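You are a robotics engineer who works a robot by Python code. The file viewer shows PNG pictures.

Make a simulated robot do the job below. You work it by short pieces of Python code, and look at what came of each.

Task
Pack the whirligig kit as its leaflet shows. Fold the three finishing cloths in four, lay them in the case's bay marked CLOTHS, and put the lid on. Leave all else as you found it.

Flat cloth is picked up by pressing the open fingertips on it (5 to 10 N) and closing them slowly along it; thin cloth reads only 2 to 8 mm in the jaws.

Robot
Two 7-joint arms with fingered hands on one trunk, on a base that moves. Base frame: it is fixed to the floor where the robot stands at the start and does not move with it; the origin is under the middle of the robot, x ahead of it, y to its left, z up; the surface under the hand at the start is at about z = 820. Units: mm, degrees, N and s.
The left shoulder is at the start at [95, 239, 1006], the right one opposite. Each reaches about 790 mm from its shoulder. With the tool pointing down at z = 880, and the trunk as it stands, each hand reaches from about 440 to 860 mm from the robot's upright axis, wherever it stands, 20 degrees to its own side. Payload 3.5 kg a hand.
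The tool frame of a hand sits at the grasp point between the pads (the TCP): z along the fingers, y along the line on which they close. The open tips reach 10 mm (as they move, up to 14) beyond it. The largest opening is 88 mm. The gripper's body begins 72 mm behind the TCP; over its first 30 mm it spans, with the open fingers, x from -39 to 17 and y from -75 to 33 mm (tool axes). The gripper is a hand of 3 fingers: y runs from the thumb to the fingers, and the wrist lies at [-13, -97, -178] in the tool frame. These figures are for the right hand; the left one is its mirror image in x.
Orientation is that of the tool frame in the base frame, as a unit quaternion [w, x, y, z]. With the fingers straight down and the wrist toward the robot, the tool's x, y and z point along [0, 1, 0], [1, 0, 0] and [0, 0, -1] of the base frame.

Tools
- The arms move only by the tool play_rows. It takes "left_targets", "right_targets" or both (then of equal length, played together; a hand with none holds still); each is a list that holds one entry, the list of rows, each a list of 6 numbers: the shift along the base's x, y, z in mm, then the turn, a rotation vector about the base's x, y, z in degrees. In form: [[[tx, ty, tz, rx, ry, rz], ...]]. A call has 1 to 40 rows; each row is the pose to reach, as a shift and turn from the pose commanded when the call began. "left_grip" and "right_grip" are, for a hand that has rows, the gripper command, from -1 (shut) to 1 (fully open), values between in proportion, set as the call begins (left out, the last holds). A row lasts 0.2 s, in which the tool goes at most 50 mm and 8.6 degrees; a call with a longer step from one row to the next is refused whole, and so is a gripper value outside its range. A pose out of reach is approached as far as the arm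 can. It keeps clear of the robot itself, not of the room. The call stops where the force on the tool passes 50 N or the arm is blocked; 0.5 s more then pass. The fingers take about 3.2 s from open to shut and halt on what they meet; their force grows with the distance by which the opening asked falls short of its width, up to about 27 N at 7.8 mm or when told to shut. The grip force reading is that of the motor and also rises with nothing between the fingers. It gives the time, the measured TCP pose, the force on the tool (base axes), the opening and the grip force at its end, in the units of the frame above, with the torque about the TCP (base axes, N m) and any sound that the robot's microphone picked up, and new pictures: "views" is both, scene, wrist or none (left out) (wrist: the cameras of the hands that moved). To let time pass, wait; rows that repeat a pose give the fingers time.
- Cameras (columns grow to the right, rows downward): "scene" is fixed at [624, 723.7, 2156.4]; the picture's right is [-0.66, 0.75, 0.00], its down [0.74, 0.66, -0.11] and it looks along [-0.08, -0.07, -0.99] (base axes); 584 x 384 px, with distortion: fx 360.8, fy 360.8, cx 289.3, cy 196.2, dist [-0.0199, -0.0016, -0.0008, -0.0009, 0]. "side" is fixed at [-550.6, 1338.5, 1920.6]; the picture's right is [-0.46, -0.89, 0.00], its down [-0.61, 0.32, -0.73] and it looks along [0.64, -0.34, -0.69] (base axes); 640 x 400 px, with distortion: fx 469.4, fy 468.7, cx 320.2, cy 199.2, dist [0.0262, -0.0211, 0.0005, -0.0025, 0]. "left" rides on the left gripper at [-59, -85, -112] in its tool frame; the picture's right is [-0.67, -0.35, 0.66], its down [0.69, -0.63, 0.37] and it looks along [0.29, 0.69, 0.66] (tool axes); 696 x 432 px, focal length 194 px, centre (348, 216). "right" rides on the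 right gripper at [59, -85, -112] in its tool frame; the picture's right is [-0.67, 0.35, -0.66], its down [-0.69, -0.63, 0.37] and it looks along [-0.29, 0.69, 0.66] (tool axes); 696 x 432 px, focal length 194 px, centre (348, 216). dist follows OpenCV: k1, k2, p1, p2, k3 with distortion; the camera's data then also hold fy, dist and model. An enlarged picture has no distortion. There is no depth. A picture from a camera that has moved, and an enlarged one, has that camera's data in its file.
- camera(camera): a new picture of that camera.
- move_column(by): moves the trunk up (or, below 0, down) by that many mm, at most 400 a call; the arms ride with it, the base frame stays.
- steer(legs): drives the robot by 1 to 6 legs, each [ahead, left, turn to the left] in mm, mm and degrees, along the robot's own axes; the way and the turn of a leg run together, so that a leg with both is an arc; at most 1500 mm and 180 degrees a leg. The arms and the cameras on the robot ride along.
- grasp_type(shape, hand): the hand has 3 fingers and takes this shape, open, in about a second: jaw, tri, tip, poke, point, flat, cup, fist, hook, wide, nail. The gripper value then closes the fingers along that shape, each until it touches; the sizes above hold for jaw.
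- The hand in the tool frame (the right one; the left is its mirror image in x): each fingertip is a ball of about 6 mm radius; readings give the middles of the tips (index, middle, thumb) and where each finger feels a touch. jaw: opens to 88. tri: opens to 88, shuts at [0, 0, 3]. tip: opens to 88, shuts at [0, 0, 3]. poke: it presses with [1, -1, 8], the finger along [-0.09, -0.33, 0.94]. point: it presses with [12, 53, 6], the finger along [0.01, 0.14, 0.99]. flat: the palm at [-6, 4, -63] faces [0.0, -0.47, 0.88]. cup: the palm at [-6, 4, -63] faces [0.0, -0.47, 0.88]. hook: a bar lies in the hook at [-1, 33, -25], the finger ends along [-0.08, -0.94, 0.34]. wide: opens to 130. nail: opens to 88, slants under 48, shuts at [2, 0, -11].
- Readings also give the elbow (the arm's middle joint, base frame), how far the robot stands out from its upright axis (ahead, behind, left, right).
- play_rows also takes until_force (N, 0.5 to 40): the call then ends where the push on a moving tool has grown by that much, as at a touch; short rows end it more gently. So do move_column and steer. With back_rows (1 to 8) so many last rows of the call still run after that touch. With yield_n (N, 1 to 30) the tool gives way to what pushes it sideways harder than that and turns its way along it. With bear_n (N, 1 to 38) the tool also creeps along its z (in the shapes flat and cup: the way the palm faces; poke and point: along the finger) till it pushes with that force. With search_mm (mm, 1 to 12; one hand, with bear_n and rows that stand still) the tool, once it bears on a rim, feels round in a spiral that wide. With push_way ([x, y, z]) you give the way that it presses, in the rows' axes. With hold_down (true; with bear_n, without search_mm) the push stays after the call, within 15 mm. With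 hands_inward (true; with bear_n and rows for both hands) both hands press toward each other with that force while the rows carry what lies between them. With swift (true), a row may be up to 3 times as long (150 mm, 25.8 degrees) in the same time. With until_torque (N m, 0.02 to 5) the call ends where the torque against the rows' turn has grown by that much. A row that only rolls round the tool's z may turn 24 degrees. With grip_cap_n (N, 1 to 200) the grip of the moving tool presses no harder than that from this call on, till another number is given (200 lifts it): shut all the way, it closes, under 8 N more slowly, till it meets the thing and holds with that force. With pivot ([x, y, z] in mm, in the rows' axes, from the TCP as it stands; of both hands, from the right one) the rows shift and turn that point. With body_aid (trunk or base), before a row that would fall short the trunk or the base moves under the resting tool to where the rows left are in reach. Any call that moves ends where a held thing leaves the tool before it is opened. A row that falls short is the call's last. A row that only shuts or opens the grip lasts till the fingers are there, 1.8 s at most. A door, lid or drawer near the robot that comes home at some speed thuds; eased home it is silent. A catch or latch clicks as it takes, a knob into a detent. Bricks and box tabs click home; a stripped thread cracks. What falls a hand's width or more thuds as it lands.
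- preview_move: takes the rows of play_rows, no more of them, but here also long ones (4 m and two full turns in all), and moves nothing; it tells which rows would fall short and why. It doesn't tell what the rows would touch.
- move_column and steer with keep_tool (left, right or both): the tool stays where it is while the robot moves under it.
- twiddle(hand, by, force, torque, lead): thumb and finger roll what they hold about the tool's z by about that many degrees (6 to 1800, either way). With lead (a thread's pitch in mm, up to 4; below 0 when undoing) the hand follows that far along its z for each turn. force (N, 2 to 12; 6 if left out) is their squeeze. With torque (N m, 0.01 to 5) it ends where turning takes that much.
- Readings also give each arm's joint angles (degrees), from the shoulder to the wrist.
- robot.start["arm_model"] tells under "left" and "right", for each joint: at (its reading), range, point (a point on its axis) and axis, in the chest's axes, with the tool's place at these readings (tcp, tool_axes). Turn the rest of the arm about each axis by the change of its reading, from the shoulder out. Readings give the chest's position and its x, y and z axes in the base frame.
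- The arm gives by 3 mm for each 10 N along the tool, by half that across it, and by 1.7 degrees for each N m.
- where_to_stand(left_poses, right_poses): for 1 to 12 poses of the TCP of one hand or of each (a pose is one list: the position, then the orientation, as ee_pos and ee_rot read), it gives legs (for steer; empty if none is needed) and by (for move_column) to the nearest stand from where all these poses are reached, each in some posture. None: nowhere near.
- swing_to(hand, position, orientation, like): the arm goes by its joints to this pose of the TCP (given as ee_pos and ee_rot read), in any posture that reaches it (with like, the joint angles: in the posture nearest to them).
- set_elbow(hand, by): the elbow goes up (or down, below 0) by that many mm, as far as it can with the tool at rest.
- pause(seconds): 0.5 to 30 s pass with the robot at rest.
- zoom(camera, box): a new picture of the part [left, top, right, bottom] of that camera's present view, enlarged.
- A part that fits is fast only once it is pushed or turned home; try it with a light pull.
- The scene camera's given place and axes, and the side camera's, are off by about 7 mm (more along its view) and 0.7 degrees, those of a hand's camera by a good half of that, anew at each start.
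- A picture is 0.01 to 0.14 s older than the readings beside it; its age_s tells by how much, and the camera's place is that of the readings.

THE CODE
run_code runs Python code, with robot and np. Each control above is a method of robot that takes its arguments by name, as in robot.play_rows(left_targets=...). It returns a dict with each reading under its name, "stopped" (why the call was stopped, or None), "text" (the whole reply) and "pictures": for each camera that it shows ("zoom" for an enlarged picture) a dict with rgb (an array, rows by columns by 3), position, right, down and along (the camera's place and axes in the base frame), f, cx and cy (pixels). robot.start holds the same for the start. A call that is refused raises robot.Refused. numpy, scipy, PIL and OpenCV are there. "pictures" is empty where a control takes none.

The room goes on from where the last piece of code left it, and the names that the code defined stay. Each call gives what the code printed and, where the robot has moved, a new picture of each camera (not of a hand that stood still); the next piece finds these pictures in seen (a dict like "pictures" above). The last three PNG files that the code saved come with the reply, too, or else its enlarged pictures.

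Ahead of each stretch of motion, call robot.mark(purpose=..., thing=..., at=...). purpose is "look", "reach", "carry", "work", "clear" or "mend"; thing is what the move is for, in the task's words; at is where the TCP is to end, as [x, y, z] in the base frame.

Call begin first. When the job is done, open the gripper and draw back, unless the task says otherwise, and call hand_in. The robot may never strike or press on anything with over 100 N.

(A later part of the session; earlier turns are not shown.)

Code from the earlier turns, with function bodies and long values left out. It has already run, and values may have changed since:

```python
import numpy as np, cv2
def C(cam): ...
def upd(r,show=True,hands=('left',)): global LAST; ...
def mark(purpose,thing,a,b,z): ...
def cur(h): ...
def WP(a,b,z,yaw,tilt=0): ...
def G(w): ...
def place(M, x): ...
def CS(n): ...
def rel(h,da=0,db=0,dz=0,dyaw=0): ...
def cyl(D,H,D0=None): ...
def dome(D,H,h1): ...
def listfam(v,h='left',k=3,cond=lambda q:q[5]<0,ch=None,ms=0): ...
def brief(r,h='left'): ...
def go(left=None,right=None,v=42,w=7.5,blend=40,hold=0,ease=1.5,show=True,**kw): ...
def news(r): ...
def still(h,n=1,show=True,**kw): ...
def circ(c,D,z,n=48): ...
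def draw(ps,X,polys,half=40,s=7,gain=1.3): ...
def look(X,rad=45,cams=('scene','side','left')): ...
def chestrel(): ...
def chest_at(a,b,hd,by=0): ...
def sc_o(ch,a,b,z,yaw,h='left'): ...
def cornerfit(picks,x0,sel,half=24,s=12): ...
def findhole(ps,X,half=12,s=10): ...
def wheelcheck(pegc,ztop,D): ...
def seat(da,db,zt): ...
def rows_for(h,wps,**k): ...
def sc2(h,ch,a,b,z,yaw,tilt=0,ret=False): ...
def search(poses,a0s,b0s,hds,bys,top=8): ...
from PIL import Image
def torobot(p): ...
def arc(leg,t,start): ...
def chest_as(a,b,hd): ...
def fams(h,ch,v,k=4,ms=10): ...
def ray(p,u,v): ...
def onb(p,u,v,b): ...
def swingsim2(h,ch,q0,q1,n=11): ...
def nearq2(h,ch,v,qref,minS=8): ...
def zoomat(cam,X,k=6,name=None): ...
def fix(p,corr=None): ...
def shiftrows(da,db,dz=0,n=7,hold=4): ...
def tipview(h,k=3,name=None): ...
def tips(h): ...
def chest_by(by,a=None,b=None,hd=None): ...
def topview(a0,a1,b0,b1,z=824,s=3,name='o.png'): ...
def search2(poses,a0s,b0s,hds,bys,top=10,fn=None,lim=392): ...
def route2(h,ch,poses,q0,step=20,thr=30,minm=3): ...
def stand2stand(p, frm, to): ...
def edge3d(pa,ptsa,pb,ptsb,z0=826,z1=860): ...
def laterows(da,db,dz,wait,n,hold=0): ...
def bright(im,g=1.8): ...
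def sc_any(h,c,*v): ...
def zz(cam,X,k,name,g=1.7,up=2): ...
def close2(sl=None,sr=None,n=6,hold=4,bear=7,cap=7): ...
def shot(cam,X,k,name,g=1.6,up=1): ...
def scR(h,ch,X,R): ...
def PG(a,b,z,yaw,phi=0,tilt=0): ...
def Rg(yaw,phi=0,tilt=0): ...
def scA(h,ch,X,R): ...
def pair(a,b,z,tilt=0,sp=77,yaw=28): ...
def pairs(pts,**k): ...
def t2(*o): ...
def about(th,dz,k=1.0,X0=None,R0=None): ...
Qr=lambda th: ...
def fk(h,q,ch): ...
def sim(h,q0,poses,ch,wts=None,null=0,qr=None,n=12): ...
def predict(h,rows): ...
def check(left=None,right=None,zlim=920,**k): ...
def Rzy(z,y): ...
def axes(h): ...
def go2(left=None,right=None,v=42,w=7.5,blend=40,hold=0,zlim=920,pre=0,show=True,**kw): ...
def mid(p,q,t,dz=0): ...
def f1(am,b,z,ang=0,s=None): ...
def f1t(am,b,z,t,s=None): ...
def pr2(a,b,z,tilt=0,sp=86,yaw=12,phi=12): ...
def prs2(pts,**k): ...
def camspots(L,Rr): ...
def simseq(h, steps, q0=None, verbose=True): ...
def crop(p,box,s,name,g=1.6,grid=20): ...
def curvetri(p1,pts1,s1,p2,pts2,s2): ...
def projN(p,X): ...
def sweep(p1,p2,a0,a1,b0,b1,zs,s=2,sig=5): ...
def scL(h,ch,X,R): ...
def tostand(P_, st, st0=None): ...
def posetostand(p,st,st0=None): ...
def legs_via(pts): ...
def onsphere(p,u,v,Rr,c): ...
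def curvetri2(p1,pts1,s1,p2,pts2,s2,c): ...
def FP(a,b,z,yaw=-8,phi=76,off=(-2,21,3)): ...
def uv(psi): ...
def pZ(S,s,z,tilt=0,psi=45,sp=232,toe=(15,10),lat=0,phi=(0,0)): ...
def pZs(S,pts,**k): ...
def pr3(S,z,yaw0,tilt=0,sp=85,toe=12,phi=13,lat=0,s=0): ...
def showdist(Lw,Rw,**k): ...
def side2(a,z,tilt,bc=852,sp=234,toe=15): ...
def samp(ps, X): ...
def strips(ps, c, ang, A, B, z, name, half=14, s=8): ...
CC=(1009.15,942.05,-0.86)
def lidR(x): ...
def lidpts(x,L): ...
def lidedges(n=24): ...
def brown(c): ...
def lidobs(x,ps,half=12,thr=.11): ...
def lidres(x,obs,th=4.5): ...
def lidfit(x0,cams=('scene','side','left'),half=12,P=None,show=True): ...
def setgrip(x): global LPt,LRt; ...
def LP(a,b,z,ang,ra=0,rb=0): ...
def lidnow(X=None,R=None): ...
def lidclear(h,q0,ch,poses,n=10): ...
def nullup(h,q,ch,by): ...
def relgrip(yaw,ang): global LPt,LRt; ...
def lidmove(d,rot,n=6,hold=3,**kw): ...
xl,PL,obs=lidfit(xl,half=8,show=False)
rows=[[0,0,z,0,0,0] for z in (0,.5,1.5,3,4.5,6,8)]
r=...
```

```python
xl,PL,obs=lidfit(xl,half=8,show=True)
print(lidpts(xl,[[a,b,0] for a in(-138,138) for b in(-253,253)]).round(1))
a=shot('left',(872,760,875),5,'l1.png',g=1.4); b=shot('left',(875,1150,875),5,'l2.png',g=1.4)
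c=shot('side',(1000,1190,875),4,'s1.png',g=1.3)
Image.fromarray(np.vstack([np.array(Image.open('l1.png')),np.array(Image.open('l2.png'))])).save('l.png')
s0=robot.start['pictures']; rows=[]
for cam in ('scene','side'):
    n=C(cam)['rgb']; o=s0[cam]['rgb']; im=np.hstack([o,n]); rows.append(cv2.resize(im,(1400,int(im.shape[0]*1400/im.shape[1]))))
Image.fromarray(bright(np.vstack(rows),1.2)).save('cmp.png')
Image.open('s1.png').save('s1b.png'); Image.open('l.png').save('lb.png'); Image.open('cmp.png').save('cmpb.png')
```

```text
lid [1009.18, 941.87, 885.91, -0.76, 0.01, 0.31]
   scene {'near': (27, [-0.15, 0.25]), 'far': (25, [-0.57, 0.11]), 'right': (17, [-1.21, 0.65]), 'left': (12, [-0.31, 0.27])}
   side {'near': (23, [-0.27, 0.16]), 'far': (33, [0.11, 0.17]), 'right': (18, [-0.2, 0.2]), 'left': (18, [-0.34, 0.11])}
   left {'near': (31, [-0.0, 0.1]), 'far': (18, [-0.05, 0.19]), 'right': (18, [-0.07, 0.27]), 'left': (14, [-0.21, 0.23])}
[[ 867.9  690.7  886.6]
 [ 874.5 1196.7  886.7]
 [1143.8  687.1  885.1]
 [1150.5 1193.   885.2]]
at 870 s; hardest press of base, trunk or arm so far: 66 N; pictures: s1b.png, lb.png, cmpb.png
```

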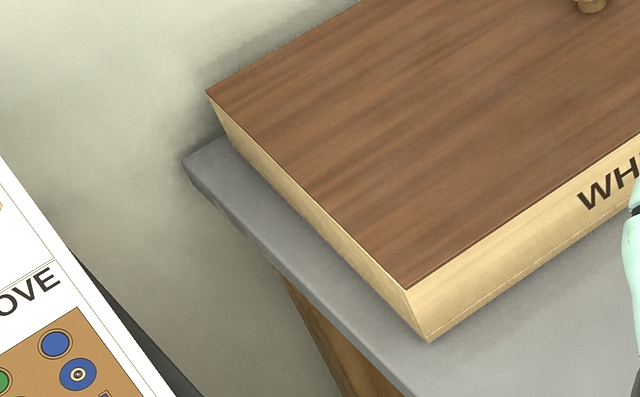

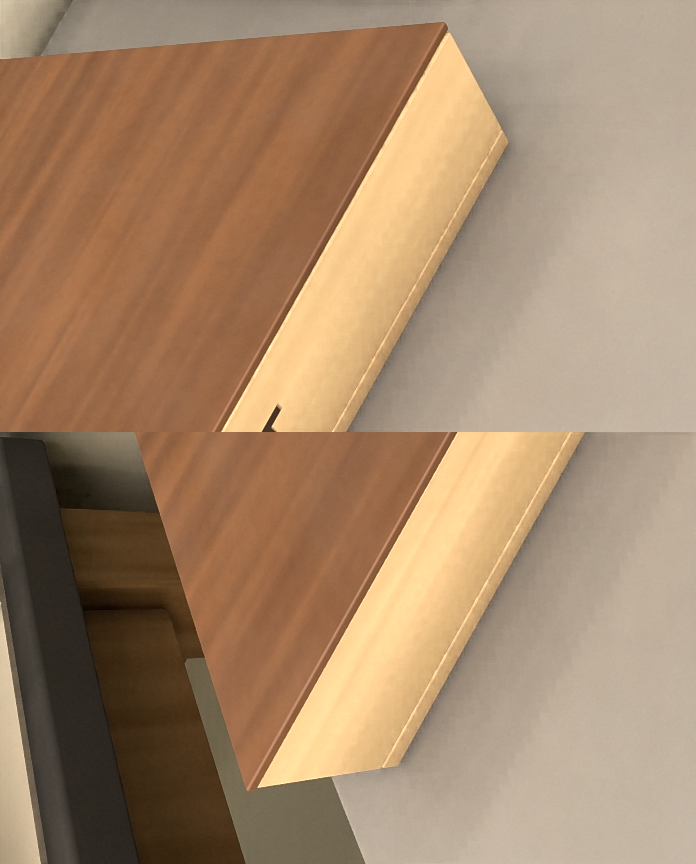

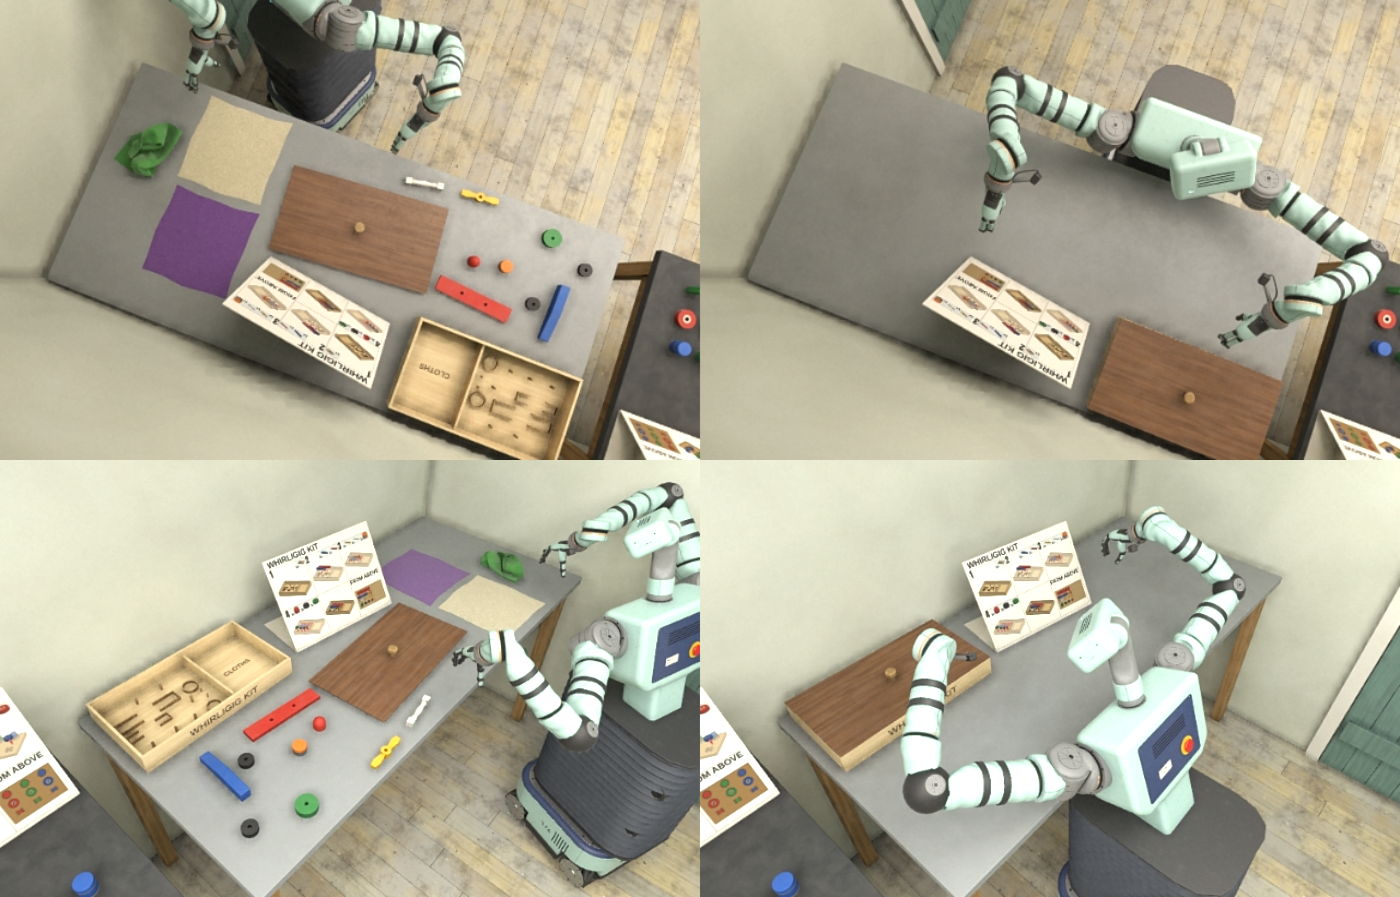

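```python
mark('clear','lid',790,930,1050)
r=still(['left','right'],1,left_grip=1,right_grip=1)
```

```text
t 871.7 stopped: None base [240.2 689.    0.2] chest z 978.0
  left [ 789.2  929.8 1049.6] yaw/tilt/roll (np.float64(-24.9), 7.8, 0.3) F [ 0.4 -1.4 -0.7] w 82.3 gf 0.1 q [125  95 -65 111 126 -84  50] elbow [ 499. 1180. 1095.]
  right [ 747.1  267.6 1087.8] yaw/tilt/roll (np.float64(-4.6), 11.8, -0.1) F [-0.8 -0.5  0.9] w 82.3 gf 0.0 q [117 116 -56 108 124 -96  58] elbow [ 394.  172. 1080.]
  >> {'hardest press of base, trunk or arm so far': '66 N'}
at 872 s; hardest press of base, trunk or arm so far: 66 N; pictures: scene, right, left, side
```

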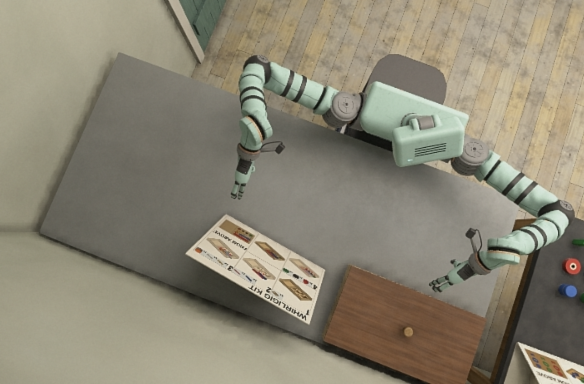

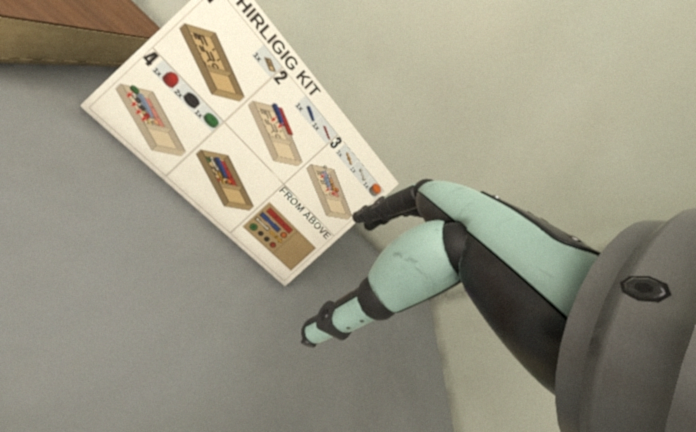

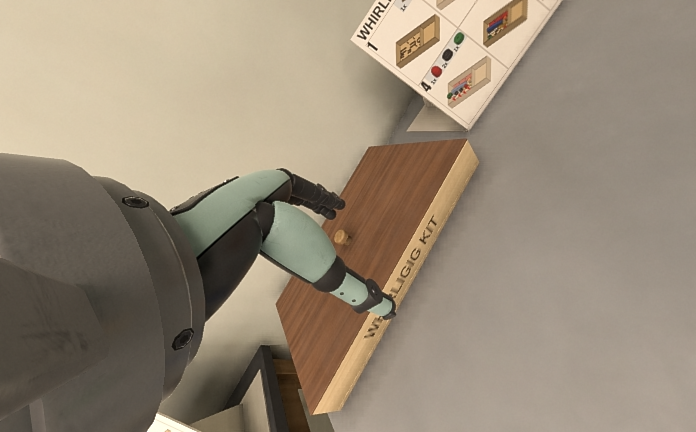

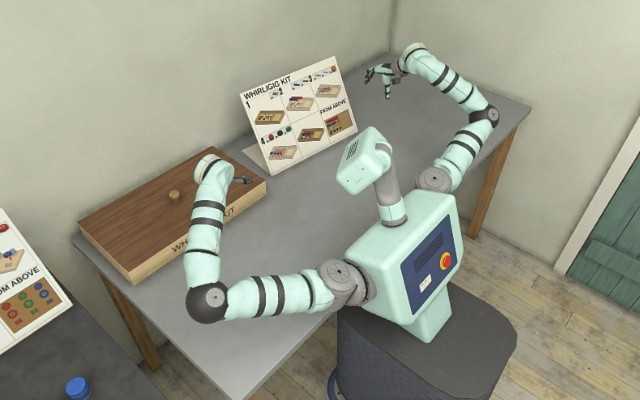

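Request:
hand_in()

```text
Handed in.
```

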